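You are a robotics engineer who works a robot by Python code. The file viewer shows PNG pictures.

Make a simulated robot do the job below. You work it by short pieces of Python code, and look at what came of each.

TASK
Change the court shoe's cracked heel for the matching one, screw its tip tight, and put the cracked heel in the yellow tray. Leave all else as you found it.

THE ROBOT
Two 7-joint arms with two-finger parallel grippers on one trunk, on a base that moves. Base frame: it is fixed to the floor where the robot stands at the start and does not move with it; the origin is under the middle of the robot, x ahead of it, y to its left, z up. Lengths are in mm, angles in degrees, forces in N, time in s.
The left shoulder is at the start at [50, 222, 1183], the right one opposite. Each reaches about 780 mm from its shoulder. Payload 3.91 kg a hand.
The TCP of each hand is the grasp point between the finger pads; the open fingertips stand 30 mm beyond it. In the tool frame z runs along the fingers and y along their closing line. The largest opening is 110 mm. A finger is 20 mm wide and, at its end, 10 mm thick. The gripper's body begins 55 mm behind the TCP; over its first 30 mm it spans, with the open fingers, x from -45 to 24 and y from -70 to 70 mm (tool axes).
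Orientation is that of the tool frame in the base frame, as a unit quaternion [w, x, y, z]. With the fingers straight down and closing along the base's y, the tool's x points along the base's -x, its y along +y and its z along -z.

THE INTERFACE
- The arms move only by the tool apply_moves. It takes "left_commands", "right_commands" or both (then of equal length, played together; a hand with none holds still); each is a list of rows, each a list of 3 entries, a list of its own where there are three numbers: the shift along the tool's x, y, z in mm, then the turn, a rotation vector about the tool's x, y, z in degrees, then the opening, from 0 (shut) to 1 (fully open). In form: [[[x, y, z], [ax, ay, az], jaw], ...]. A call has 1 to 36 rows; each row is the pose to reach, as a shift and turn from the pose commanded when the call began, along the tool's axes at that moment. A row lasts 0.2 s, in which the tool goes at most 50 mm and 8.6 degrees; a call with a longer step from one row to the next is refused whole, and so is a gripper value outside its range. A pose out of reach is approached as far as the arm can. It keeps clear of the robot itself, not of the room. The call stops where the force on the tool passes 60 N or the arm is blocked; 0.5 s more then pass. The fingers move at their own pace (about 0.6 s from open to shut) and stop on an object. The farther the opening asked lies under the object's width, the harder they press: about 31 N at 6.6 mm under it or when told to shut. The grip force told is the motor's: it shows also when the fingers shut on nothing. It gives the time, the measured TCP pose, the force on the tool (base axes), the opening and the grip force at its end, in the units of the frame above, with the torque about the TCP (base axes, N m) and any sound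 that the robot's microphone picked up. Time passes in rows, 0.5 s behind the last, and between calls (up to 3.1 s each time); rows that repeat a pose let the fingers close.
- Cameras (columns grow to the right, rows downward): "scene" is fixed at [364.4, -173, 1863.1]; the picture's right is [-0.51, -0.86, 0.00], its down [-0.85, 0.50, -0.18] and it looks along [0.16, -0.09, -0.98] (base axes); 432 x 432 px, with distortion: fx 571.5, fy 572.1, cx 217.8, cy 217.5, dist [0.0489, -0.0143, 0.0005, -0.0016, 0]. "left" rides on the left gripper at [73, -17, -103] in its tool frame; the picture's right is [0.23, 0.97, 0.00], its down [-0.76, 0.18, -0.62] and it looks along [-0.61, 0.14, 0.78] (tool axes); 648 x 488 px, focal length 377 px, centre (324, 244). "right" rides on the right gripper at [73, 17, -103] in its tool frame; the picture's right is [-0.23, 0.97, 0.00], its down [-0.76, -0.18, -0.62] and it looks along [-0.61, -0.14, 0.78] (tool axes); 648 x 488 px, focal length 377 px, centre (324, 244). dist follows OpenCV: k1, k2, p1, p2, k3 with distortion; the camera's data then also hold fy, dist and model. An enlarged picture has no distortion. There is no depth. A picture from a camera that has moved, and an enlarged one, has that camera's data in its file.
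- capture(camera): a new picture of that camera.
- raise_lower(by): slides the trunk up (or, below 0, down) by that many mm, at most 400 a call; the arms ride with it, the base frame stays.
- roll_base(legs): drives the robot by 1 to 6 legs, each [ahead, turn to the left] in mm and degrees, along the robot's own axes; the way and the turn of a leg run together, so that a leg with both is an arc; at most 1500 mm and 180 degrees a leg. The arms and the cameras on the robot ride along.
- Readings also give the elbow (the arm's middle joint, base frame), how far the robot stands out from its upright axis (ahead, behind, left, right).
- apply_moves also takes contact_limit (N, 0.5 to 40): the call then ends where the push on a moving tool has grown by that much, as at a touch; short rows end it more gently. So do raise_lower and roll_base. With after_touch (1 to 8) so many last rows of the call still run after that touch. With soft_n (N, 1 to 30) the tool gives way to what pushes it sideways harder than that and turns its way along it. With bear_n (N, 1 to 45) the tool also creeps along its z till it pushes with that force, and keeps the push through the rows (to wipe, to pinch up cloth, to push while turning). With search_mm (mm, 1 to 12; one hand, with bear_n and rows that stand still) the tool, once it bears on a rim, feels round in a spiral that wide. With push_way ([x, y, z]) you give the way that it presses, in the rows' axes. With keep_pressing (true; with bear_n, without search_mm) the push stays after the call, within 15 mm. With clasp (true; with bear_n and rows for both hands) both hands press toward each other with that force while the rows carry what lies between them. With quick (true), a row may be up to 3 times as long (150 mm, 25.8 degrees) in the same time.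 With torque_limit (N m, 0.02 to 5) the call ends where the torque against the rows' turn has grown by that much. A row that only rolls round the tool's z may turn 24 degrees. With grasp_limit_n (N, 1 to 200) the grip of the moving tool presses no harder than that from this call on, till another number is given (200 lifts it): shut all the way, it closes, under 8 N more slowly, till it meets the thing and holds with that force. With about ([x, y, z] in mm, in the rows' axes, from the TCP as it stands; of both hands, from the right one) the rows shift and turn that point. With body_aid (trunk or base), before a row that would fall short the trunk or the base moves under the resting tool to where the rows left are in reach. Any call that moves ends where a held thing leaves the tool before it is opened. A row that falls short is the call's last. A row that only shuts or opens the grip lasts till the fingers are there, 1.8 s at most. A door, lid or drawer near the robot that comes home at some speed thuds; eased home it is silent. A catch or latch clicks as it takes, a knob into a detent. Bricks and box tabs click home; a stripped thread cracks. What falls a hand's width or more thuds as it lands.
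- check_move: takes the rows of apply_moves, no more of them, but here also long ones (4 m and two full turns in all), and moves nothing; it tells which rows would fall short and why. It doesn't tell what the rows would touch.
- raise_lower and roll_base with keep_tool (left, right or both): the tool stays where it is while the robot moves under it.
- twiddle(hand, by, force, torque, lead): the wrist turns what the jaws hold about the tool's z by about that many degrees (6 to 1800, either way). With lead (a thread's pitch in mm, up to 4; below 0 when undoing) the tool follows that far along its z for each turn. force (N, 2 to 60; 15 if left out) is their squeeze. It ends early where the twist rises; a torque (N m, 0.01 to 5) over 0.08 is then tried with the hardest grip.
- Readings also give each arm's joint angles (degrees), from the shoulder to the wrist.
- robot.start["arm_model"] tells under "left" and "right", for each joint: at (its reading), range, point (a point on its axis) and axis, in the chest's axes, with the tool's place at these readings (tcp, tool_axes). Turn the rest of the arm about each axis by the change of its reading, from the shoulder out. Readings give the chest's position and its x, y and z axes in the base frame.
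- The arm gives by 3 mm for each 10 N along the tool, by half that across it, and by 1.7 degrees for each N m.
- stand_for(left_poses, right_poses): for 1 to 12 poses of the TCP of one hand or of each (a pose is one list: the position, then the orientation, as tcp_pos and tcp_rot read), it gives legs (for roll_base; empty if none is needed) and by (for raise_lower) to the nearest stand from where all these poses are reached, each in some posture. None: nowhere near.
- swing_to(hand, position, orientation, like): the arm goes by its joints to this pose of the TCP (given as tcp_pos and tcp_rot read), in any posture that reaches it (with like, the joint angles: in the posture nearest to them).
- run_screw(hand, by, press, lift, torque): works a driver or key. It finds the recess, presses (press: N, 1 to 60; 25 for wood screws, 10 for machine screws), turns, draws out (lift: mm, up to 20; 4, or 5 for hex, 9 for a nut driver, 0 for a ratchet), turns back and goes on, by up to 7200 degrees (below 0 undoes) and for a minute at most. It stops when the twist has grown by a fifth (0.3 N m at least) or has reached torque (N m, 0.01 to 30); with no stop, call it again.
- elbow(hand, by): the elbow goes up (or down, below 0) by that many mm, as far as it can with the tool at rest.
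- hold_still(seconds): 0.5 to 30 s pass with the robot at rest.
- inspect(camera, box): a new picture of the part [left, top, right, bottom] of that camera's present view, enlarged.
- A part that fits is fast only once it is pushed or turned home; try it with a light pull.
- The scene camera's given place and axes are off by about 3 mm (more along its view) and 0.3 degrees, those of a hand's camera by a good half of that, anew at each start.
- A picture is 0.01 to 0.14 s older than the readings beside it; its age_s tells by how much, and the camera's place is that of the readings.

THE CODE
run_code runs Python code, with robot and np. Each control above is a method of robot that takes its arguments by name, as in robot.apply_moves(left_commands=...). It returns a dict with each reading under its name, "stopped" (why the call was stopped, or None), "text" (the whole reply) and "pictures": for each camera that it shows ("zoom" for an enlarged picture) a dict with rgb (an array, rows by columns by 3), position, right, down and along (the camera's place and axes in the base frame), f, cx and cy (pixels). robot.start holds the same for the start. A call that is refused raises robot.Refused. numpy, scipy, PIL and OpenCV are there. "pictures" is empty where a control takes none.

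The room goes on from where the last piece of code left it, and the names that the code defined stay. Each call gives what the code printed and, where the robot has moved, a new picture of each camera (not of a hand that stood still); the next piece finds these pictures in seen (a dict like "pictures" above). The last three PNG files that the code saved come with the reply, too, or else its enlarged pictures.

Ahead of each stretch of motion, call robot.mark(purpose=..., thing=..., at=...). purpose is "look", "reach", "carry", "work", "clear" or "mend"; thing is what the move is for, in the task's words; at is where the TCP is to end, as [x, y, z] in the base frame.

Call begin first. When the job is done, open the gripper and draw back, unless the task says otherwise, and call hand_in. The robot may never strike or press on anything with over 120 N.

Request:
begin()

```text
The code runs in /workdir/runs/start0.
time_s: 0.0
left_tcp_pos: [401.4, 39.3, 1232.4]
left_tcp_rot: [0.0, -0.001, 1.0, 0.0]
left_contact_force: [0.4, 0.1, -0.4]
left_torque: [-0.01, 0.03, 0.02]
left_grip_width: 110.0
left_grasp_force: 0.1
left_joint angles: [123.3, 17.9, -88.6, 83.8, 120.9, -104.1, 70.3]
left_elbow: [293.5, 293.5, 1344.3]
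right_tcp_pos: [290.1, -279.9, 1202.5]
right_tcp_rot: [0.0, 0.001, 1.0, 0.0]
right_contact_force: [-0.2, -0.3, -0.6]
right_torque: [0.01, -0.01, 0.01]
right_grip_width: 109.9
right_grasp_force: 0.0
right_joint angles: [-5.1, 120.5, 37.4, 120.8, -47.9, 97.4, -134.5]
right_elbow: [78.7, -472.0, 1342.6]
trunk travel left (down, up): [-425.0, 57.0]
robot x, y, heading: [-1.2, 0.3, -0.2]
stands out: [446.0, 293.0, 354.0, 546.0]
chest position: [0.1, 0.2, 1184.4]
chest axes: [[1.0, 0.0, 0.0], [0.0, 1.0, 0.0], [0.0, 0.0, 1.0]]
at 0 s; pictures: scene, right, left
```

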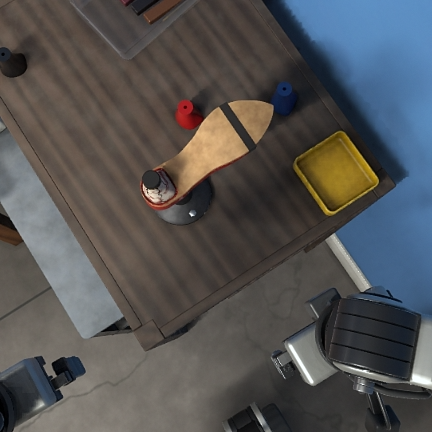

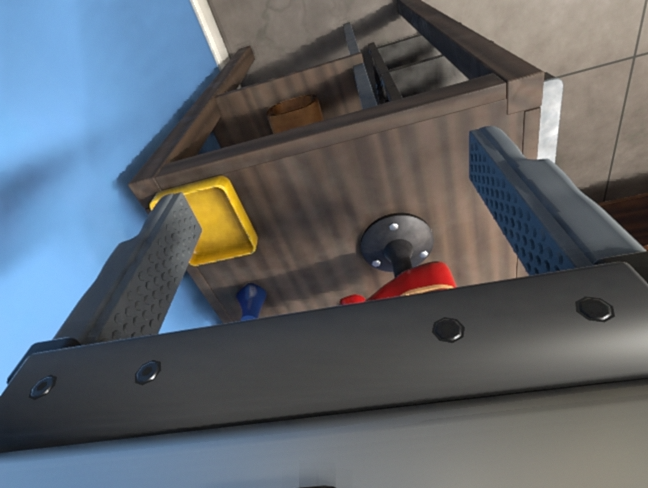

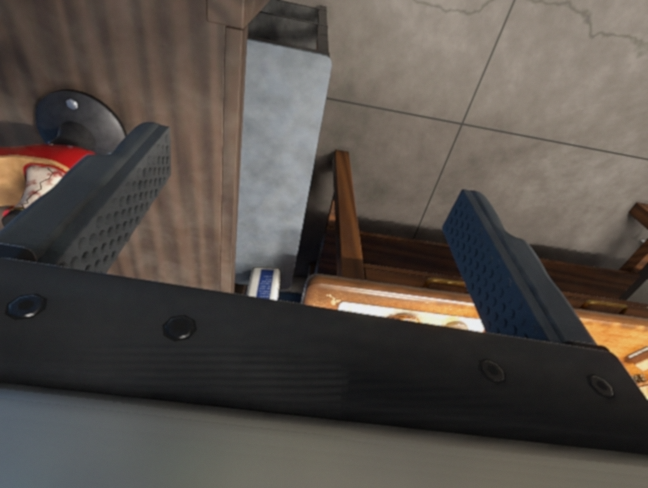

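```python
from PIL import Image
import json
print(robot.start.keys())
print(robot.start['arm_model'])
for k,v in robot.start['pictures'].items():
    print(k,{a:b for a,b in v.items() if a!='rgb'})
def save(p,name):
    Image.fromarray(p['rgb']).save(name)
r=robot.inspect(camera='scene',box=[120,140,220,240]); z1=r['pictures']['zoom']; save(z1,'z1.png'); print(r['text'])
r=robot.inspect(camera='scene',box=[160,60,320,220]); z2=r['pictures']['zoom']; save(z2,'z2.png')
r=robot.inspect(camera='scene',box=[0,0,200,200]); z3=r['pictures']['zoom']; save(z3,'z3.png')
print({a:b for a,b in z1.items() if a!='rgb'}, z1['rgb'].shape)
```

```text
dict_keys(['stopped', 'text', 'time_s', 'left_tcp_pos', 'left_tcp_rot', 'left_contact_force', 'left_torque', 'left_grip_width', 'left_grasp_force', 'left_joint angles', 'left_elbow', 'right_tcp_pos', 'right_tcp_rot', 'right_contact_force', 'right_torque', 'right_grip_width', 'right_grasp_force', 'right_joint angles', 'right_elbow', 'trunk travel left (down, up)', 'robot x, y, heading', 'stands out', 'chest position', 'chest axes', 'pictures', 'arm_model'])
{'left': {'at': [123.29, 17.87, -88.61, 83.81, 120.92, -104.09, 70.31], 'range': [[-66.0, 170.0], [-23.0, 147.0], [-147.0, 147.0], [2.0, 144.0], [-164.0, 164.0], [-115.0, 115.0], [-172.0, 172.0]], 'point': [[50.0, 157.8, 0.0], [50.0, 222.2, 0.0], [121.0, 249.6, 46.6], [291.6, 294.5, 159.2], [337.1, 218.5, 191.7], [401.3, 39.8, 239.4], [401.3, 39.8, 184.4]], 'axis': [[0.0, -1.0, 0.0], [-0.5488, 0.0, 0.8359], [-0.7956, -0.3068, -0.5224], [0.5549, -0.0231, -0.8316], [-0.3275, 0.9129, -0.2438], [-0.9412, -0.3379, -0.0007], [-0.0008, 0.0, 1.0]], 'slides': [False, False, False, False, False, False, False], 'tcp': [401.4, 39.7, 49.4], 'tool_axes': [[-1.0, -0.0009, -0.0008], [-0.0009, 1.0, 0.0],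 [0.0008, 0.0, -1.0]]}, 'right': {'at': [-5.07, 120.54, 37.45, 120.75, -47.85, 97.38, -134.51], 'range': [[-66.0, 170.0], [-23.0, 147.0], [-147.0, 147.0], [2.0, 144.0], [-164.0, 164.0], [-115.0, 115.0], [-172.0, 172.0]], 'point': [[50.0, -157.8, 0.0], [50.0, -222.2, 0.0], [54.0, -299.1, 45.2], [80.1, -472.4, 159.7], [153.6, -418.9, 184.9], [290.0, -280.7, 210.2], [290.1, -280.7, 155.2]], 'axis': [[0.0, -1.0, 0.0], [-0.9961, 0.0, 0.0884], [0.0449, -0.8612, 0.5062], [-0.5452, 0.4035, 0.7348], [0.6964, 0.7059, 0.1291], [-0.7118, 0.7023, -0.0005], [0.0009, 0.0001, -1.0]], 'slides': [False, False, False, False, False, False, False], 'tcp': [290.2, -280.7, 20.2], 'tool_axes': [[-1.0, 0.0018, -0.0009], [0.0018, 1.0, 0.0001], [0.0009, 0.0001, -1.0]]}}
scene {'position': array([ 364.4, -173. , 1863.1]), 'right': array([-0.5103, -0.86  ,  0.    ]), 'down': array([-0.8459,  0.5019, -0.1805]), 'along': array([ 0.1552, -0.0921, -0.9836]), 'f': 571.5, 'cx': 217.8, 'cy': 217.5, 'fy': 572.1, 'dist': array([ 0.0489, -0.0143,  0.0005, -0.0016,  0.    ]), 'model': 'radial', 'age_s': 0.027}
right {'position': array([ 216.4, -263.7, 1306.7]), 'right': array([ 2.298e-01,  9.732e-01, -2.000e-04]), 'down': array([ 0.7602, -0.1794,  0.6244]), 'along': array([ 0.6077, -0.1437, -0.7811]), 'f': 377.1, 'cx': 324.0, 'cy': 244.0, 'age_s': 0.046}
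left {'position': array([ 329.7,   21.2, 1335.5]), 'right': array([-2.270e-01,  9.739e-01, -7.000e-04]), 'down': array([0.7612, 0.1779, 0.6236]), 'along': array([ 0.6074,  0.141 , -0.7818]), 'f': 377.1, 'cx': 324.0, 'cy': 244.0, 'age_s': 0.048}
4.32 times; it has an f, cx and cy of its own
{'position': array([ 364.4, -173. , 1863.1]), 'right': array([-0.5103, -0.86  ,  0.    ]), 'down': array([-0.8459,  0.5019, -0.1805]), 'along': array([ 0.1552, -0.0921, -0.9836]), 'f': 2471.5, 'cx': 422.1, 'cy': 334.5, 'age_s': 0.027} (432, 432, 3)
at 0 s; pictures: z1.png, z2.png, z3.png
```

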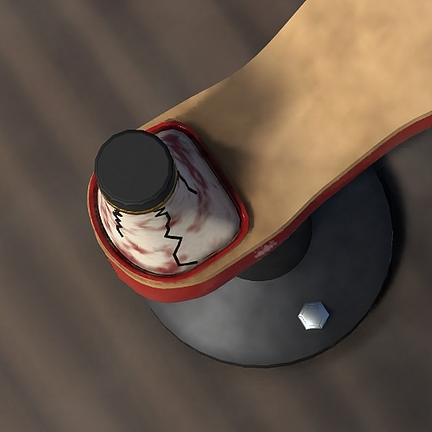

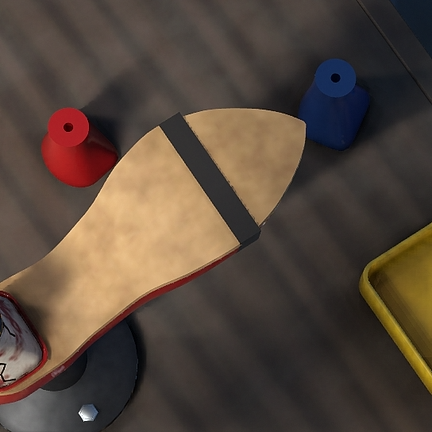

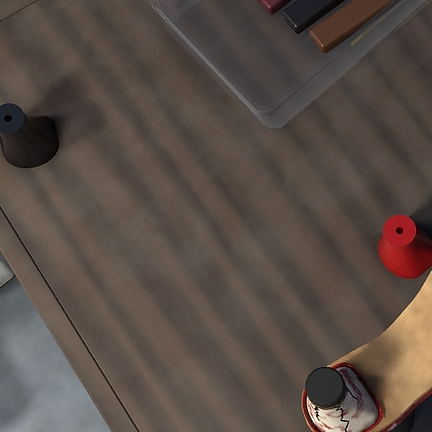

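```python
def zoom(cam,box,name=None,scale=2):
    r=robot.inspect(camera=cam,box=box); p=r['pictures']['zoom']
    if name:
        im=Image.fromarray(p['rgb']); 
        if scale!=1: im=im.resize((im.width*scale,im.height*scale),Image.BICUBIC)
        im.save(name)
    return p
zs_heel=zoom('scene',[124,152,196,224],'a.png')
zs_red=zoom('scene',[152,80,224,152],'b.png')
zs_all=zoom('scene',[0,0,432,432],'c.png')
for p in (zs_heel,zs_red,zs_all): print(p['f'],p['cx'],p['cy'],p['rgb'].shape)
```

```text
3433.8 562.6 392.7 (432, 432, 3)
3433.8 394.7 824.0 (432, 432, 3)
575.2 217.3 217.5 (432, 432, 3)
at 0 s; pictures: a.png, b.png, c.png
```

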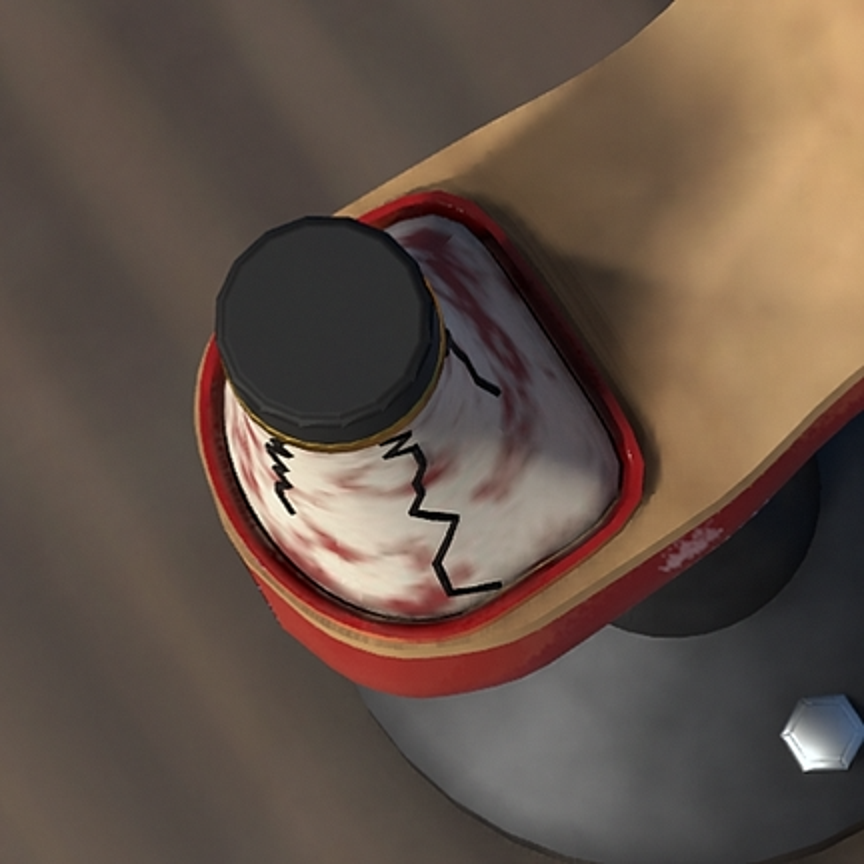

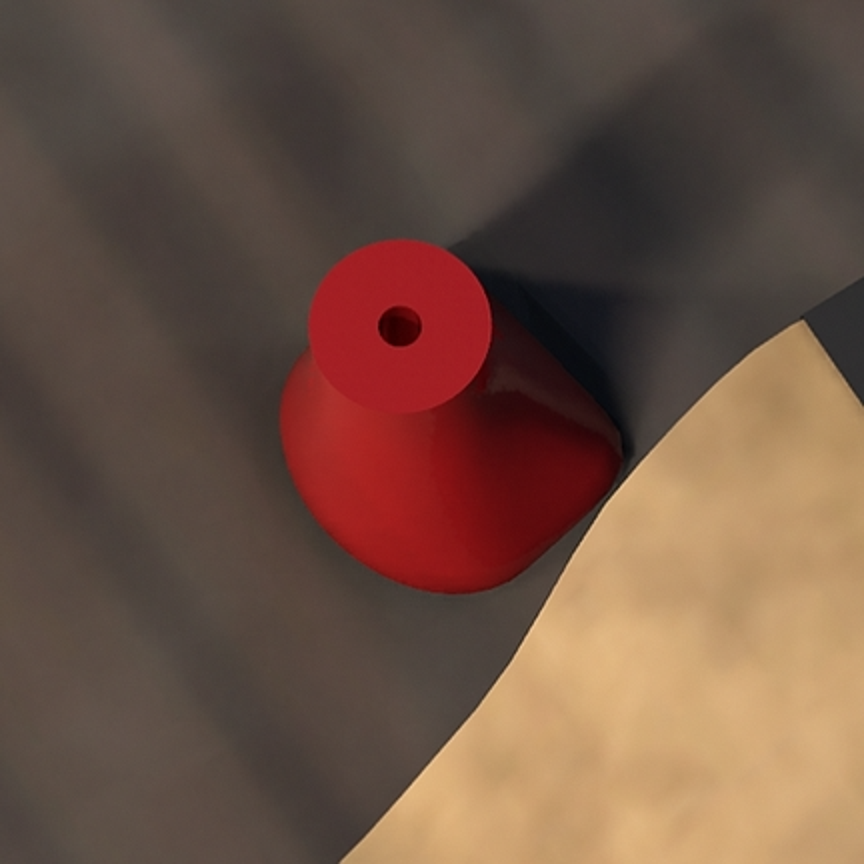

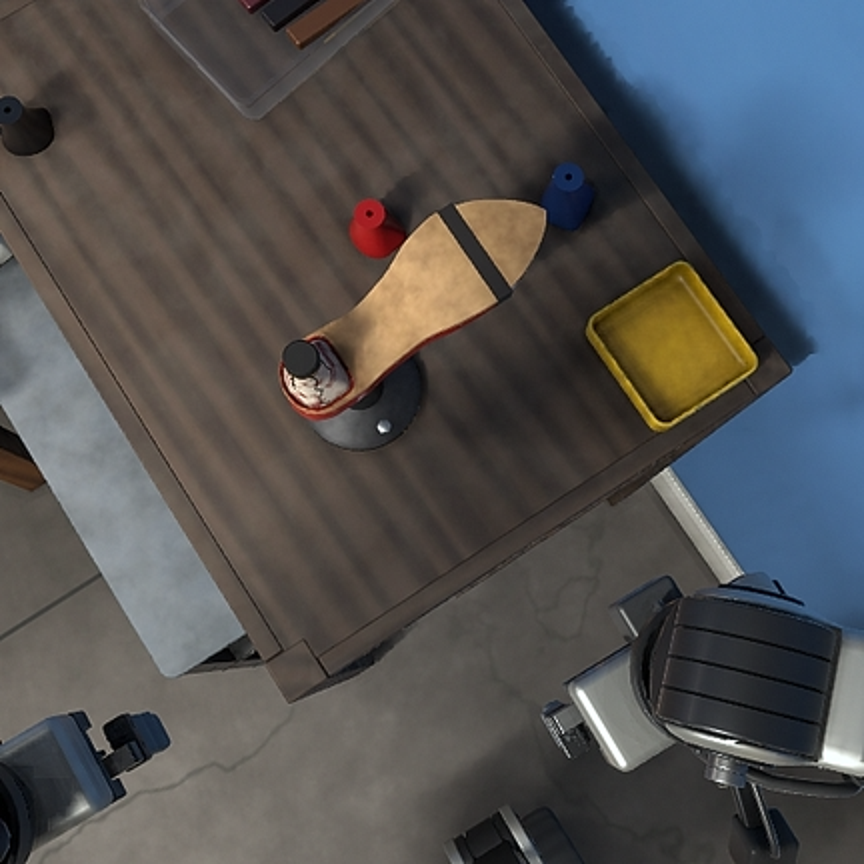

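```python
zl=zoom('left',[0,80,200,230],'a.png',1)
zr=zoom('right',[320,195,480,315],'b.png',1)
zr2=zoom('right',[120,150,360,330],'c.png',1)
for p in (zl,zr,zr2): print(p['f'],p['cx'],p['cy'],p['rgb'].shape)
```

```text
1221.8 1049.8 532.4 (488, 648, 3)
1527.2 16.2 199.4 (488, 648, 3)
1018.2 550.8 254.8 (488, 648, 3)
at 0 s; pictures: a.png, b.png, c.png
```

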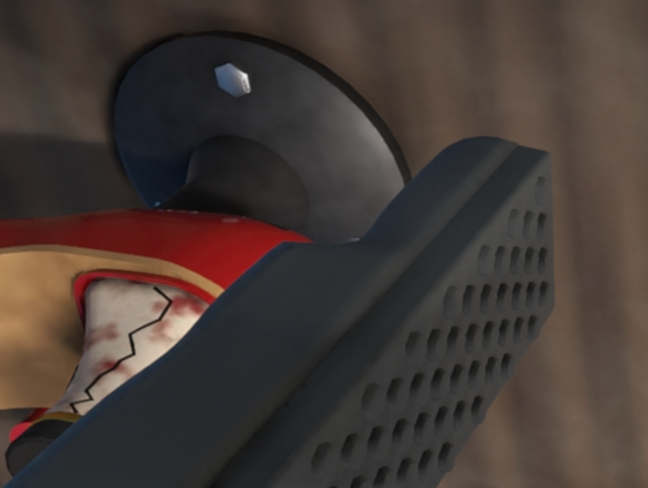

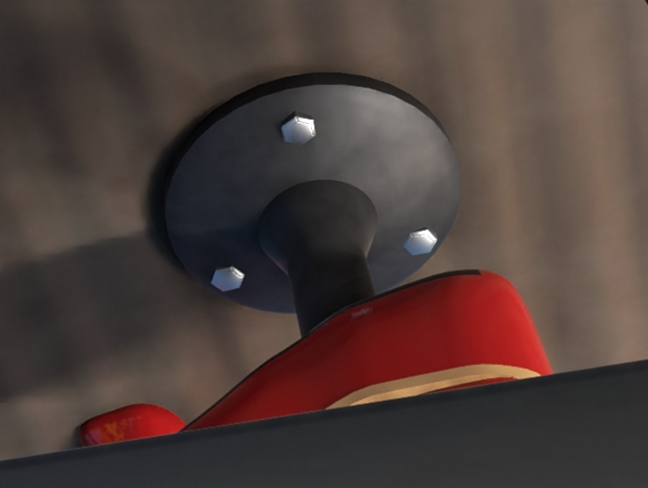

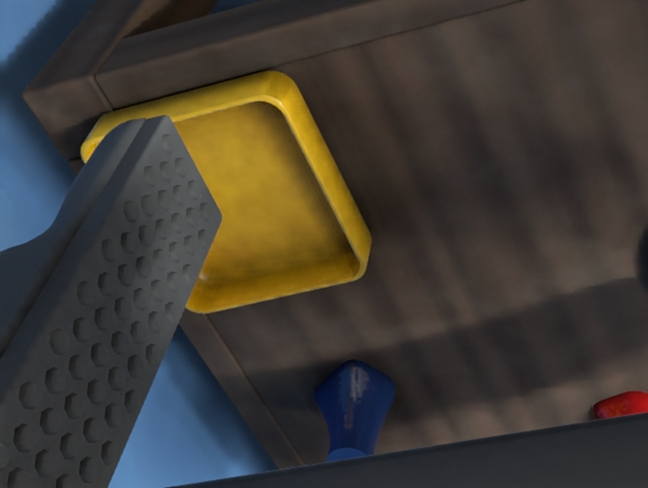

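```python
import cv2
from scipy.spatial.transform import Rotation as R
np.set_printoptions(precision=1,suppress=True)
def ray(p,u,v):
    if 'dist' in p and p.get('dist') is not None:
        K=np.array([[p['f'],0,p['cx']],[0,p.get('fy',p['f']),p['cy']],[0,0,1]])
        x,y=cv2.undistortPoints(np.array([[[u,v]]],float),K,np.array(p['dist']))[0,0]
    else:
        x=(u-p['cx'])/p['f']; y=(v-p['cy'])/p['f']
    d=np.array(p['along'])+x*np.array(p['right'])+y*np.array(p['down'])
    return np.array(p['position'],float), d/np.linalg.norm(d)
def tri(*obs):
    A=np.zeros((3,3));b=np.zeros(3);rs=[]
    for p,u,v in obs:
        o,d=ray(p,u,v);M=np.eye(3)-np.outer(d,d);A+=M;b+=M@o;rs.append((o,M))
    X=np.linalg.solve(A,b)
    return X,np.array([np.linalg.norm(M@(X-o)) for o,M in rs])
def onz(p,u,v,z):
    o,d=ray(p,u,v);return o+d*(z-o[2])/d[2]
def proj(p,X):
    d=np.array(X,float)-p['position'];z=d@p['along']
    return np.array([p['cx']+p['f']*(d@p['right'])/z,p['cy']+p['f']*(d@p['down'])/z])
S0=robot.start['pictures']
print('bolt',tri((zs_heel,411,366.5),(zl,233,78),(zr,298,128)))
print('bolt lr',tri((zl,233,78),(zr,298,128)))
print('corner R',tri((zs_all,792/2,369/2),(zr2,24,95)))
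print('corner L',tri((zs_all,290/2,703/2),(S0['right'],543,72)))
print('crack pt',tri((zs_heel,452/2,593/2),(zl,171,302)))
print('crack pt2',tri((zs_heel,500/2,585/2),(zl,154,287)))
print('crack pt3',tri((zs_heel,457/2,517/2),(zl,134,353)))
print('crack pt4',tri((zs_heel,413/2,513/2),(zl,132,354)))
print('tray',tri((zs_all,588/2,328/2),(zr2,365,275)))
```

```text
bolt (array([ 546.9, -237.2,  874.4]), array([6.5, 3.5, 3.5]))
bolt lr (array([ 545.4, -240.4,  874.4]), array([0.9, 0.9]))
corner R (array([ 408.9, -579. ,  853.7]), array([4.1, 4.1]))
corner L (array([388. , -41.7, 839.6]), array([1.9, 1.9]))
crack pt (array([ 561.9, -194. , 1007. ]), array([3.3, 3.3]))
crack pt2 (array([ 560.2, -200. , 1003.7]), array([3.5, 3.5]))
crack pt3 (array([ 568. , -197.7, 1024.3]), array([1., 1.]))
crack pt4 (array([ 568.2, -194.6, 1027.8]), array([3.6, 3.6]))
tray (array([ 529.5, -432.8,  893.1]), array([5.5, 5.5]))
at 0 s; pictures: none, as the robot has not moved
```

```python
for z in (1050,1060,1070,1080): print('tip',z,onz(zs_heel,325/2,317/2,z))
for z in (910,920,930): print('redtop',z,onz(zs_red,400/2,326/2,z))
for nm,(u,v) in dict(t1=(588,328),t2=(682,262),t3=(758,365),t4=(660,431)).items(): print(nm,onz(zs_all,u/2,v/2,890))
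for nm,(u,v) in dict(cL=(290,703),cR=(792,369),far=(528,0),leftfar=(0,250),blue=(568,200),black=(28,130),toe=(546,210)).items(): print(nm,onz(zs_all,u/2,v/2,860))
for z in (0,100,200,300):
    print('wheel',z,onz(zs_all,505/2,805/2,z),onz(zs_all,450/2,845/2,z), 'baseboard',onz(zs_all,665/2,470/2,z),onz(zs_all,740/2,572/2,z))
print('bb right cam',onz(S0['right'],192,0,100),onz(S0['right'],218,62,100),onz(S0['right'],208,0,0),onz(S0['right'],229,55,0))
zb=zoom('scene',[200,332,300,432],'a.png')
zk=zoom('scene',[0,30,72,102],'b.png')
zbl=zoom('scene',[248,62,320,134],'c.png')
```

```text
tip 1050 [ 592.4 -194.9 1050. ]
tip 1060 [ 589.6 -194.6 1060. ]
tip 1070 [ 586.8 -194.3 1070. ]
tip 1080 [ 584.  -194.1 1080. ]
redtop 910 [ 712.9 -313.6  910. ]
redtop 920 [ 709.3 -312.1  920. ]
redtop 930 [ 705.6 -310.6  930. ]
t1 [ 531.3 -428.1  890. ]
t2 [ 540.1 -531.7  890. ]
t3 [ 427.6 -537.6  890. ]
t4 [ 422.  -432.7  890. ]
cL [386.2 -43.  860. ]
cR [ 411. -573.  860.]
far [ 839.6 -558.4  860. ]
leftfar [873.  -13.2 860. ]
blue [ 649.2 -484.9  860. ]
black [964.5 -88.5 860. ]
toe [ 651.3 -462.4  860. ]
wheel 0 [  99.5 -143.1    0. ] [ 92.2 -39.2   0. ] baseboard [ 415.8 -642.2    0. ] [ 214.2 -656.1    0. ]
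wheel 100 [ 113.7 -144.7  100. ] [106.8 -46.4 100. ] baseboard [ 413. -617.  100.] [ 222.3 -630.2  100. ]
wheel 200 [ 128.  -146.3  200. ] [121.4 -53.6 200. ] baseboard [ 410.2 -591.8  200. ] [ 230.4 -604.3  200. ]
wheel 300 [ 142.2 -147.9  300. ] [136.  -60.7 300. ] baseboard [ 407.5 -566.6  300. ] [ 238.4 -578.3  300. ]
bb right cam [ 252.4 -638.7  100. ] [ 412.8 -632.3  100. ] [ 266.2 -624.3    0. ] [ 418.  -620.8    0. ]
at 0 s; pictures: a.png, b.png, c.png
```

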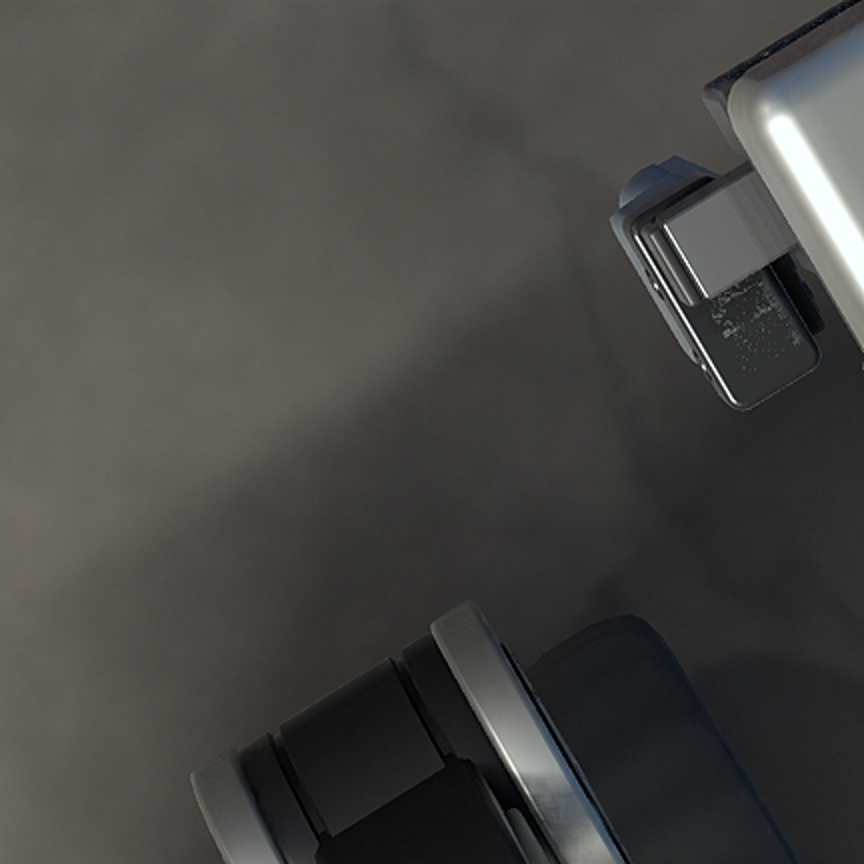

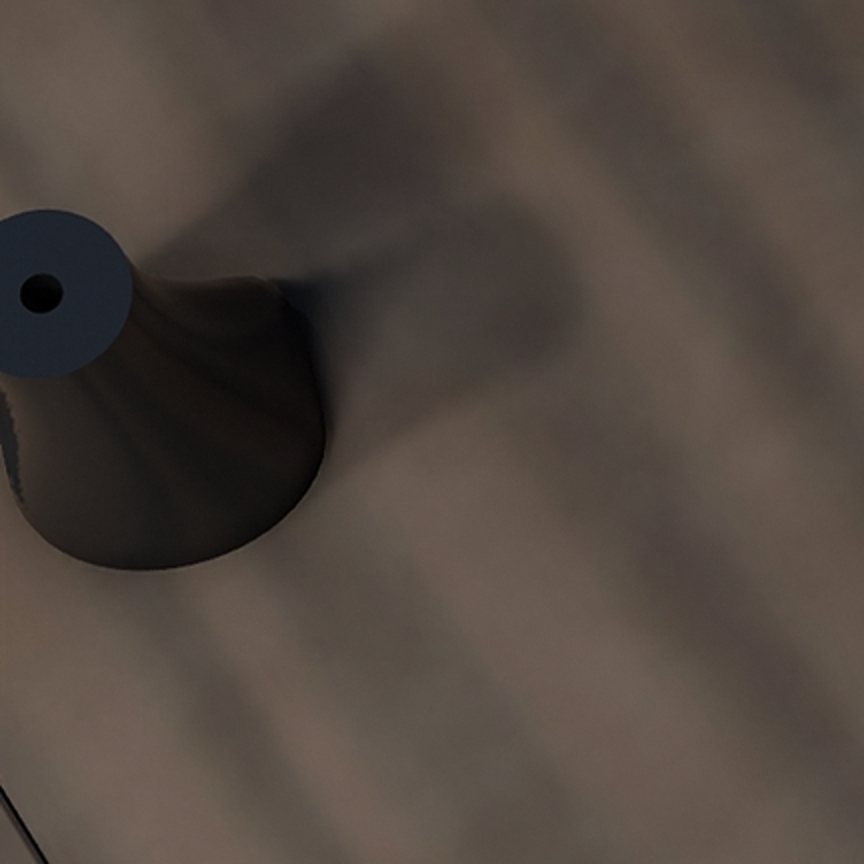

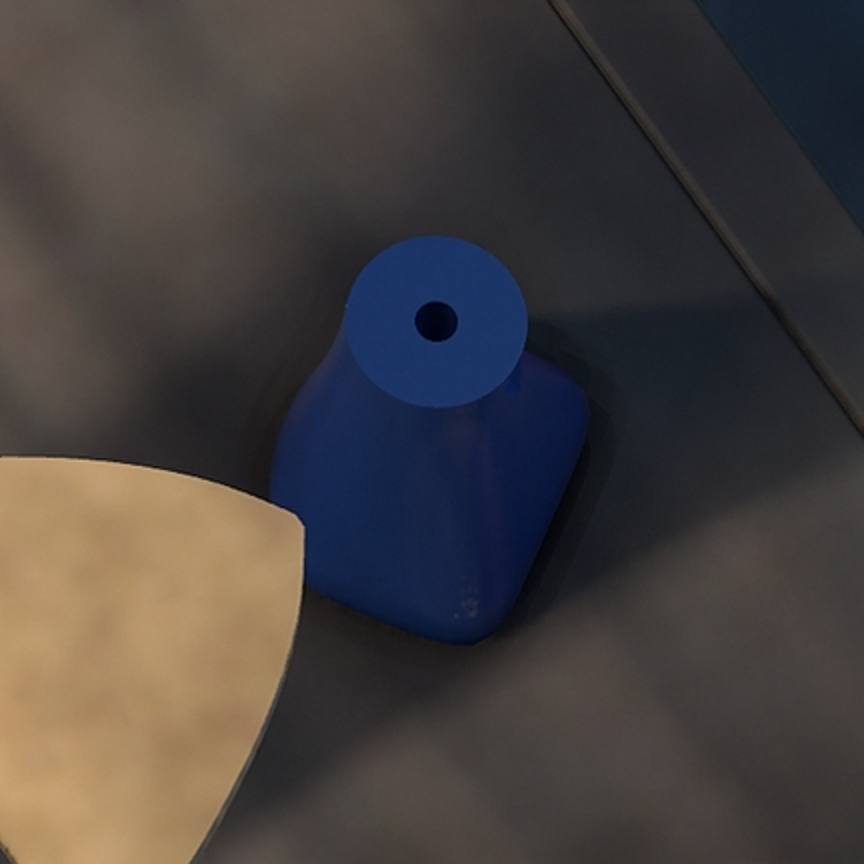

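```python
def Rdown(yaw):
    # tool pointing down; yaw 0 = camera on the robot's side (tool x along -x)
    return R.from_euler('z',yaw,degrees=True)*R.from_quat([0,1,0,0])
def q(Rr):
    x,y,z,w=Rr.as_quat(); return [float(w),float(x),float(y),float(z)]
def pose(p,yaw): return [float(a) for a in p]+q(Rdown(yaw))
L=[pose([588,-194,1075],-45),pose([588,-194,1150],-45)]
Rr=[pose([588,-194,1060],0),pose([588,-194,1150],0),pose([480,-483,950],0),pose([708,-312,930],0)]
for a in (dict(left_poses=L),dict(right_poses=Rr),dict(left_poses=L,right_poses=Rr)):
    try: print(robot.stand_for(**a)['text'])
    except Exception as e: print(e)
# shoe outline
for nm,(u,v) in dict(a=(440,209),b=(452,203),c=(512,291),d=(546,210),e=(405,248),f=(380,285),g=(350,315),h=(420,348),i=(470,322),j=(490,199)).items(): print(nm,onz(zs_all,u/2,v/2,1000))
za=zoom('scene',[262,272,432,432],'a.png')
zb=zoom('scene',[0,332,100,432],'b.png')
```

```text
legs: [[0.0, -71.6], [237.2, 0.0], [0.0, 56.6]]
by: 0.0
legs: [[0.0, -63.4], [167.7, 0.0], [0.0, 93.4]]
by: 0.0
legs: None
by: None
a [ 654.8 -350.3 1000. ]
b [ 654.2 -361.  1000. ]
c [ 568.  -364.1 1000. ]
d [ 611.3 -422.  1000. ]
e [ 641.  -310.1 1000. ]
f [ 624.9 -277.9 1000. ]
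g [ 615.8 -245.7 1000. ]
h [ 565.2 -279.  1000. ]
i [ 563.3 -323.  1000. ]
j [ 641.7 -388.6 1000. ]
at 0 s; pictures: scene, a.png, b.png
```

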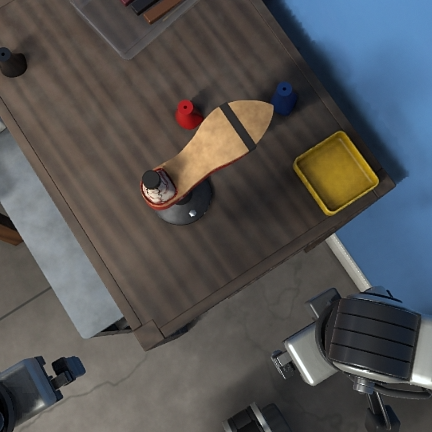

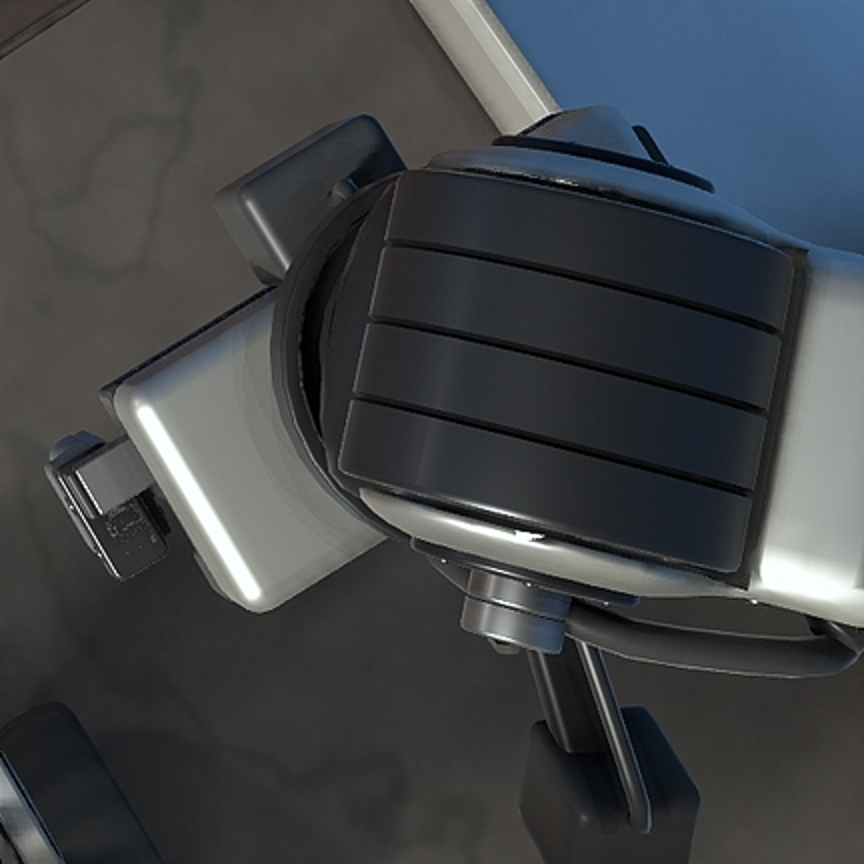

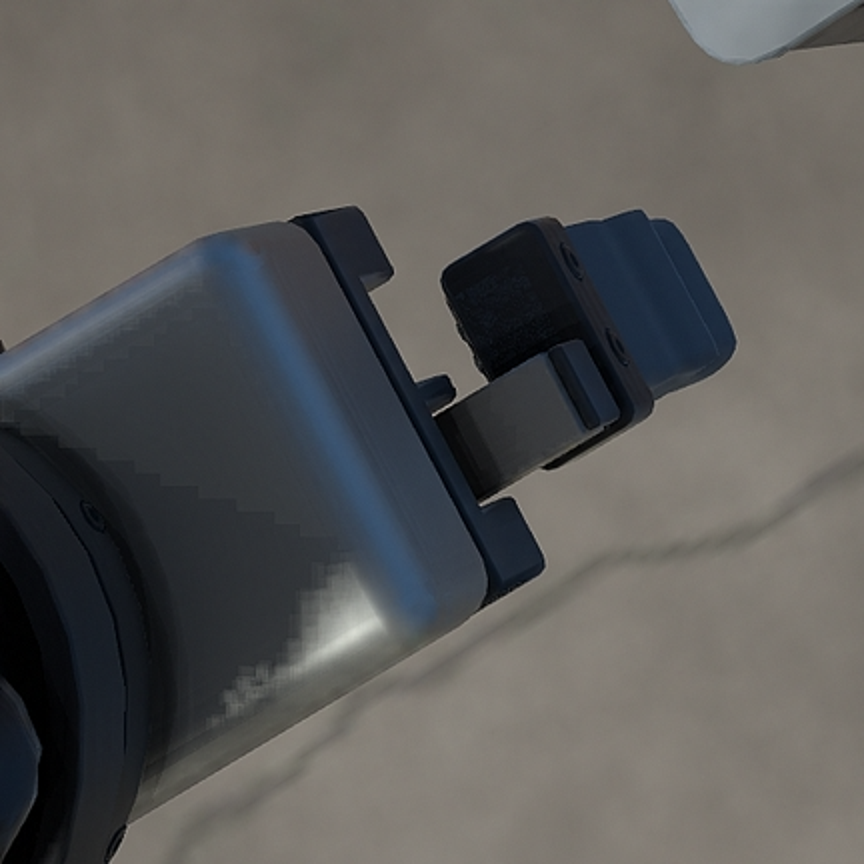

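```python
from scipy.optimize import least_squares
AM=robot.start['arm_model']
def fk(side,qd):
    m=AM[side]; Rm=np.eye(3); t=np.zeros(3); pts=[]
    for i in range(7):
        a=np.array(m['axis'][i]);p=np.array(m['point'][i])
        pts.append(Rm@p+t)
        Ri=R.from_rotvec(a/np.linalg.norm(a)*np.radians(qd[i]-m['at'][i])).as_matrix()
        t=Rm@(p-Ri@p)+t; Rm=Rm@Ri
    return Rm@np.array(m['tcp'])+t, Rm@np.array(m['tool_axes']).T, pts
def ik(side,P,Rt,base,q0,chz=1184.4):
    bx,by,th=base; Rb=R.from_euler('z',th,degrees=True)
    Pc=Rb.inv().apply(np.array(P)-[bx,by,chz]); Rc=(Rb.inv()*Rt).as_matrix()
    rg=np.array(AM[side]['range'])
    def f(x):
        p,Rm,_=fk(side,x)
        return np.r_[p-Pc,200*R.from_matrix(Rm@Rc.T).as_rotvec(),0.01*(x-q0)]
    s=least_squares(f,np.clip(q0,rg[:,0]+2.1,rg[:,1]-2.1),bounds=(rg[:,0]+2,rg[:,1]-2))
    el=Rb.apply(fk(side,s.x)[2][3])+[bx,by,chz]
    return s.x,np.linalg.norm(s.fun[:6]),el
qL=np.array(AM['left']['at']);qR=np.array(AM['right']['at'])
for base in [(160,-15,-8),(150,-50,-5),(130,-80,0),(180,0,-10)]:
    print(base)
    for nm,side,P,yaw in [('tip','left',[588,-194,1075],-45),('tip up','left',[588,-194,1150],-45),('seat','right',[588,-194,1060],0),('seat','right',[588,-194,1060],90),('tray','right',[480,-483,930],0),('red','right',[708,-312,930],0),('red','right',[708,-312,930],90),('red','right',[708,-312,930],180),('red','right',[708,-312,930],-90)]:
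        x,e,el=ik(side,P,Rdown(yaw),base,qL if side=='left' else qR)
        print('  ',nm,yaw,x,round(e,1),el)
```

```text
(160, -15, -8)
   tip -45 [105.4 -11.3 -96.4  58.7 107.8 -90.   32.1] 0.0 [ 505.1   82.5 1258.9]
   tip up -45 [112.5 -13.6 -92.2  50.6 111.8 -98.   28.3] 0.0 [ 488.6   72.9 1292.6]
   seat 0 [ -64.   145.    69.1  101.5  -70.4   77.8 -126.9] 16.5 [ 386.6 -428.2 1289.6]
   seat 90 [ -64.   145.    69.5  123.   -94.9   73.4 -170. ] 110.8 [ 386.6 -428.1 1289.7]
   tray 0 [ -42.7  110.3   18.9  104.2  -80.6   62.1 -165.4] 0.0 [ 227.2 -528.5 1251.9]
   red 0 [ -64.   145.    39.2   85.   -63.2   47.8 -154.7] 70.8 [ 386.5 -433.2 1280.5]
   red 90 [ -64.   145.    26.8  102.2 -131.7   20.6 -170. ] 136.5 [ 385.2 -436.  1277.5]
   red 180 [-64.  145.   39.2  85.  -63.2  47.8  25.3] 70.8 [ 386.5 -433.2 1280.5]
   red -90 [-64.  145.   39.2  85.  -63.2  47.8 -64.7] 70.8 [ 386.5 -433.2 1280.5]
(150, -50, -5)
   tip -45 [105.4  -8.5 -96.1  62.1 107.3 -89.9  29.8] 0.0 [ 494.    78.9 1259.6]
   tip up -45 [112.3 -10.7 -91.8  54.4 111.4 -97.8  26.2] 0.0 [ 479.    69.2 1293.5]
   seat 0 [ -64.   145.    69.5  102.6  -70.6   76.4 -122.7] 24.2 [ 397.9 -450.7 1289.7]
   seat 90 [ -64.   145.    70.3  121.7  -92.8   72.6 -170. ] 103.2 [ 397.9 -450.6 1290. ]
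   tray 0 [ -39.7  108.4   17.2  109.7  -83.9   63.  -157.8] 0.0 [ 234.  -562.1 1248.8]
   red 0 [ -64.   145.    39.6   86.   -63.8   48.  -150.5] 69.4 [ 398.1 -455.7 1280.7]
   red 90 [ -64.   145.    29.2  103.8 -127.1   25.1 -170. ] 132.7 [ 397.2 -458.1 1278.1]
   red 180 [-64.  145.   39.6  86.  -63.8  48.   29.5] 69.4 [ 398.1 -455.7 1280.7]
   red -90 [-64.  145.   39.6  86.  -63.8  48.  -60.5] 69.4 [ 398.1 -455.7 1280.7]
(130, -80, 0)
   tip -45 [104.9 -11.4 -96.3  56.5 107.2 -90.5  22.2] 0.0 [ 458.6   63.9 1256.4]
   tip up -45 [112.  -14.  -92.2  48.1 111.  -98.5  18.2] 0.0 [ 443.5   50.9 1290. ]
   seat 0 [ -64.   145.    68.8  100.6  -70.4   76.7 -119.9] 22.4 [ 412.  -457.7 1289.5]
   seat 90 [ -64.   145.    70.   118.5  -90.7   73.5 -170. ] 96.6 [ 411.9 -457.5 1289.9]
   tray 0 [ -34.2  103.6   13.8  113.1  -87.5   66.3 -151.7] 0.0 [ 238.  -590.4 1235.1]
   red 0 [ -64.   145.    38.1   84.   -62.1   48.6 -148.4] 62.4 [ 412.4 -462.8 1280.2]
   red 90 [ -64.   145.    29.2  102.7 -122.4   27.7 -170. ] 127.1 [ 411.8 -465.  1278.1]
   red 180 [-64.  145.   38.1  84.  -62.1  48.7  31.6] 62.3 [ 412.4 -462.8 1280.2]
   red -90 [-64.  145.   38.1  84.  -62.1  48.6 -58.4] 62.4 [ 412.4 -462.8 1280.2]
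(180, 0, -10)
   tip -45 [105.9 -10.6 -96.1  62.3 108.  -89.5  37. ] 0.0 [ 529.    88.6 1261.5]
   tip up -45 [113.  -12.6 -91.7  54.7 112.2 -97.4  33.4] 0.0 [ 512.7   81.1 1295.4]
   seat 0 [ -64.   145.    69.6  103.3  -70.5   79.  -127. ] 9.9 [ 392.  -420.8 1289.7]
   seat 90 [ -64.   145.    70.2  125.2  -94.7   74.8 -170. ] 110.1 [ 392.  -420.7 1289.9]
   tray 0 [ -41.7  109.2   18.3  104.2  -81.1   62.7 -168.1] 0.0 [ 224.  -516.8 1249.2]
   red 0 [ -64.   145.    39.4   86.   -63.7   48.4 -155.6] 65.5 [ 391.8 -425.8 1280.6]
   red 90 [ -63.   145.    25.4  103.7 -133.5   19.4 -170. ] 134.6 [ 388.5 -428.6 1281.3]
   red 180 [-64.  145.   39.4  86.  -63.7  48.4  24.4] 65.5 [ 391.8 -425.8 1280.6]
   red -90 [-64.  145.   39.4  86.  -63.7  48.4 -65.6] 65.5 [ 391.8 -425.8 1280.6]
at 0 s; pictures: none, as the robot has not moved
```

```python
def stand(**a):
    r=robot.stand_for(**a)
    if r.get('legs') is None: return None
    x,y,th=-1.2,0.3,-0.2
    for d,t in r['legs']:
        x+=d*np.cos(np.radians(th+t/2));y+=d*np.sin(np.radians(th+t/2));th+=t
    return np.array([x,y,th,r['by']])
for P in ([650,-222,1000],[700,-222,1000],[750,-222,1000],[800,-222,1000],[850,-222,1000],[708,-312,930]):
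    print('R',P,stand(right_poses=[pose(P,0)]))
for P in ([650,0,1000],[700,0,1000],[750,0,1000],[588,-194,1075]):
    print('L',P,stand(left_poses=[pose(P,-45)]))
print(stand(left_poses=[pose([588,-194,1075],-45)],right_poses=[pose([588,-194,1060],0)]))
print(stand(left_poses=[pose([588,-194,1075],-45)],right_poses=[pose([588,-194,1060],0),pose([480,-483,950],0)]))
print(stand(left_poses=[pose([588,-194,1075],-45)],right_poses=[pose([708,-312,930],0)]))
```

```text
R [650, -222, 1000] [73.8  0.  14.8  0. ]
R [700, -222, 1000] [73.8  0.  29.8  0. ]
R [750, -222, 1000] [  73.4 -149.9   59.8    0. ]
R [800, -222, 1000] [600.1 448.5  -0.2   0. ]
R [850, -222, 1000] [600.1 448.5  -0.2   0. ]
R [708, -312, 930] [  73.4 -149.9   29.8    0. ]
L [650, 0, 1000] [ 73.8   0.  -30.2   0. ]
L [700, 0, 1000] [  73.4 -149.9  -30.2    0. ]
L [750, 0, 1000] [ 73.8   0.  -60.2   0. ]
L [588, -194, 1075] [  72.9 -225.   -15.2    0. ]
[  73.4 -149.9   -0.2    0. ]
[  72.9 -225.    -0.2    0. ]
None
at 0 s; pictures: scene
```

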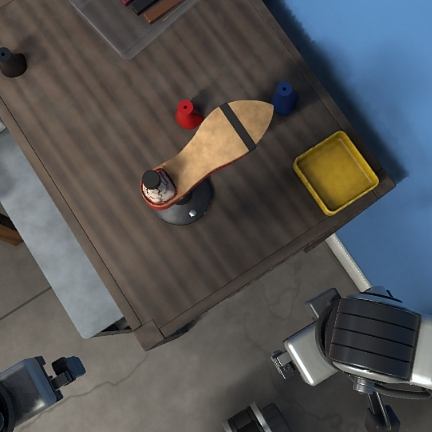

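```python
rng=np.random.default_rng(0)
def postures(side,P,Rt,base,n=25,chz=1184.4):
    rg=np.array(AM[side]['range']);out=[]
    for i in range(n):
        q0=rg[:,0]+rng.random(7)*(rg[:,1]-rg[:,0])
        x,e,el=ik(side,P,Rt,base,q0,chz)
        if e<1.5:
            mg=np.min(np.minimum(x-rg[:,0],rg[:,1]-x))
            out.append((mg,x,el))
    out.sort(key=lambda a:-a[0]);return out
base=(150,-20,-6)
for nm,P,yaw in [('seat',[588,-194,1060],-90),('seat',[588,-194,1060],90),('red',[708,-312,930],-90),('red',[708,-312,930],90),('tray',[480,-483,930],-90)]:
    print(nm,yaw)
    for mg,x,el in postures('right',P,Rdown(yaw),base)[:6]: print('   ',round(mg),x,el)
```

```text
seat -90
    33 [ 116.9   31.1 -113.7   96.5  -68.    79.2  -37.5] [ 400.3 -408.4 1296.8]
    25 [104.   34.  -96.3  96.5 -78.3  90.3 -34.1] [ 410.3 -421.5 1244.5]
    22 [ 124.8   27.2 -124.9   96.4  120.   -71.8  138.8] [ 392.8 -390.9 1330.4]
    13 [ 90.1  33.4 -77.9  96.5 -88.5 102.1 -32.7] [ 418.9 -420.  1189.2]
    10 [ 87.   32.7 -73.6  96.5 -90.9 104.9 -32.7] [ 420.7 -417.4 1176.1]
    2 [ 137.4   15.4 -145.    96.5  -39.9   58.7  -53.3] [ 376.7 -335.6 1386.7]
seat 90
    30 [ 110.    33.1 -104.3   96.4  106.2  -85.2  -35.4] [ 406.  -417.3 1268.6]
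    27 [ 121.5   29.  -120.1   96.4  116.4  -75.   -39.4] [ 396.1 -399.3 1316. ]
    21 [ 99.3  34.2 -90.   96.5 -81.8  94.3 146.6] [ 413.4 -422.7 1225.7]
    16 [ 93.3  33.8 -82.1  96.4  93.8 -99.3 -32.9] [ 417.2 -421.7 1201.9]
    13 [ 130.8   22.7 -133.9   96.5  -52.2   65.8  134.5] [ 385.9 -370.5 1356.8]
    2 [ 78.4  29.7 -61.9  96.5 -98.2 113.  146.6] [ 424.9 -405.4 1140. ]
red -90
    35 [  92.8   26.1 -112.    54.3  -75.4   74.8  -70.2] [ 438.7 -388.5 1190.5]
    34 [  93.5   25.8 -113.5   54.3  -74.2   74.2  -70.3] [ 439.1 -387.6 1193.1]
    19 [  69.6   24.3  -58.6   54.3 -118.3   96.4  -72.8] [ 428.4 -380.2 1097.1]
    18 [  99.7   22.3 -129.4   54.2  120.   -67.9  106.8] [ 444.  -373.6 1219.2]
    7 [  62.   -15.6   36.6   54.3  -40.4 -104.5   65.3] [ 445.8 -205.8 1062.5]
    6 [  62.8  -16.5   39.3   54.3  -43.1 -103.7   64.3] [ 446.7 -201.7 1066.1]
red 90
    39 [  91.3   26.6 -108.3   54.3  -78.5   76.3  110.2] [ 437.6 -390.5 1184.1]
    37 [  89.7   27.  -104.7   54.3   98.6  -77.8  -69.6] [ 436.7 -392.  1177.8]
    37 [  89.6   27.  -104.4   54.3  -81.6   77.9  110.5] [ 436.6 -392.2 1177.4]
    34 [  93.1   25.9 -112.6   54.3  105.   -74.6  -70.3] [ 438.9 -388.1 1191.5]
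    34 [ 86.1  27.6 -96.6  54.3  92.1 -81.2 -69.3] [ 434.7 -394.2 1163.5]
    33 [  93.8   25.7 -114.2   54.3  -73.6   73.9  109.6] [ 439.3 -387.2 1194.3]
tray -90
    37 [  88.6   82.5 -100.7  104.4   86.8  -78.4  106.3] [ 204.  -543.2 1179.2]
    36 [  98.2   82.1 -111.3  104.5  -92.2   77.   -73.6] [ 205.3 -543.2 1185.6]
    26 [-39.6 109.5  15.6 104.4  99.4 -61.9 105.4] [ 228.3 -532.  1252.6]
    25 [-40.6 108.4  17.5 104.5 -81.6  63.1 -74.4] [ 225.9 -533.6 1247.5]
    24 [ 108.9   81.3 -123.3  104.4   89.1  -75.2  106.5] [ 207.4 -542.8 1193.9]
    21 [ 20.5  73.5 -21.1 104.4  75.1 -94.  103.8] [ 196.1 -533.2 1105.2]
at 0 s; pictures: none, as the robot has not moved
```

```python
robot.mark(purpose='reach',thing="the court shoe's heel tip",at=[496,39,1232])
r=robot.roll_base(legs=[[95,0]]); print(r['text'])
```

```text
time_s: 4.7
left_tcp_pos: [487.5, 39.9, 1232.2]
left_tcp_rot: [0.0, -0.001, 1.0, 0.0]
left_contact_force: [0.1, -1.4, -0.4]
left_torque: [-0.03, -0.01, -0.03]
left_grip_width: 110.0
left_grasp_force: 0.1
left_joint angles: [123.3, 17.9, -88.6, 83.8, 120.9, -104.1, 70.3]
left_elbow: [379.3, 292.7, 1342.1]
right_tcp_pos: [376.9, -281.5, 1203.1]
right_tcp_rot: [0.001, 0.001, 1.0, 0.0]
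right_contact_force: [-0.5, -0.4, 0.0]
right_torque: [0.03, 0.0, 0.0]
right_grip_width: 109.9
right_grasp_force: 0.0
right_joint angles: [-5.1, 120.5, 37.4, 120.8, -47.8, 97.4, -134.5]
right_elbow: [166.7, -472.1, 1346.2]
trunk travel left (down, up): [-425.0, 57.0]
robot x, y, heading: [87.6, -2.3, -0.1]
stands out: [446.0, 293.0, 354.0, 546.0]
chest position: [87.6, -0.9, 1183.8]
chest axes: [[1.0, 0.0, 0.0], [0.0, 1.0, 0.0], [0.0, 0.0, 1.0]]
stops so far: 1
stopped in leg 1: the robot was blocked (the scanner: something stands in the base's way); the commanded pose is now the measured one
at 5 s; pictures: scene, right, left
```

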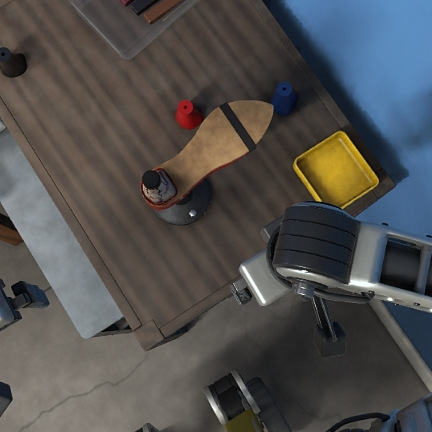

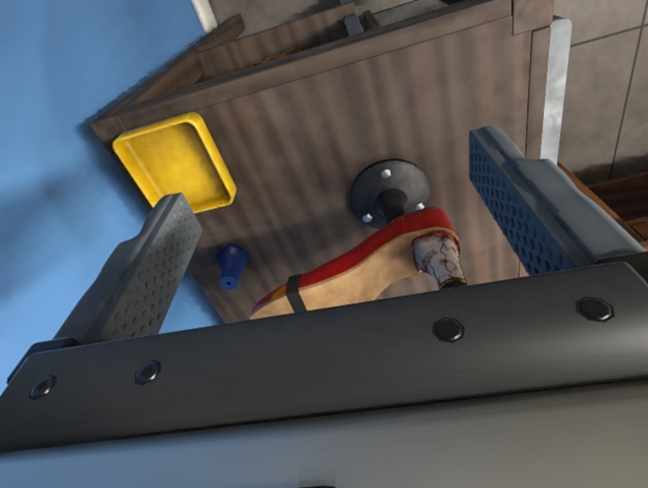

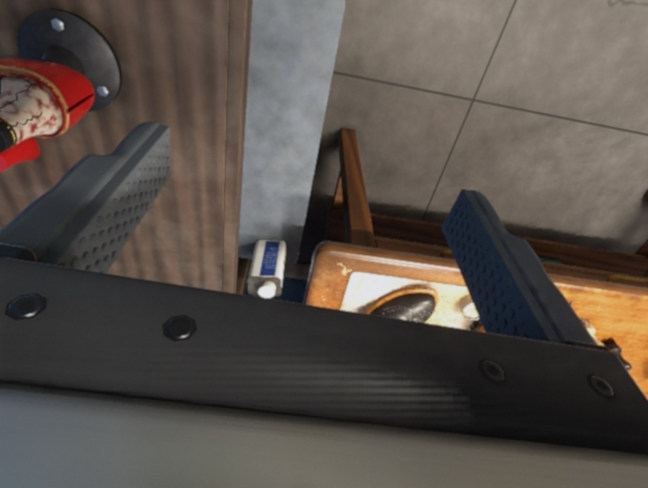

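```python
zr3=zoom('right',[370,195,500,293],'a.png',2)
zl3=zoom('left',[0,55,160,175],'b.png',2)
zr4=zoom('right',[200,225,330,323],'c.png',2)
for p in (zr3,zl3,zr4): print(p['f'],p['cx'],p['cy'],p['position'])
S1=dict(seen)
```

```text
1877.8 -228.7 244.0 [ 304.  -263.  1307.3]
1527.2 1312.2 766.4 [ 416.5   22.5 1335.4]
1877.8 617.8 94.6 [ 304.  -263.  1307.3]
at 5 s; pictures: a.png, b.png, c.png
```

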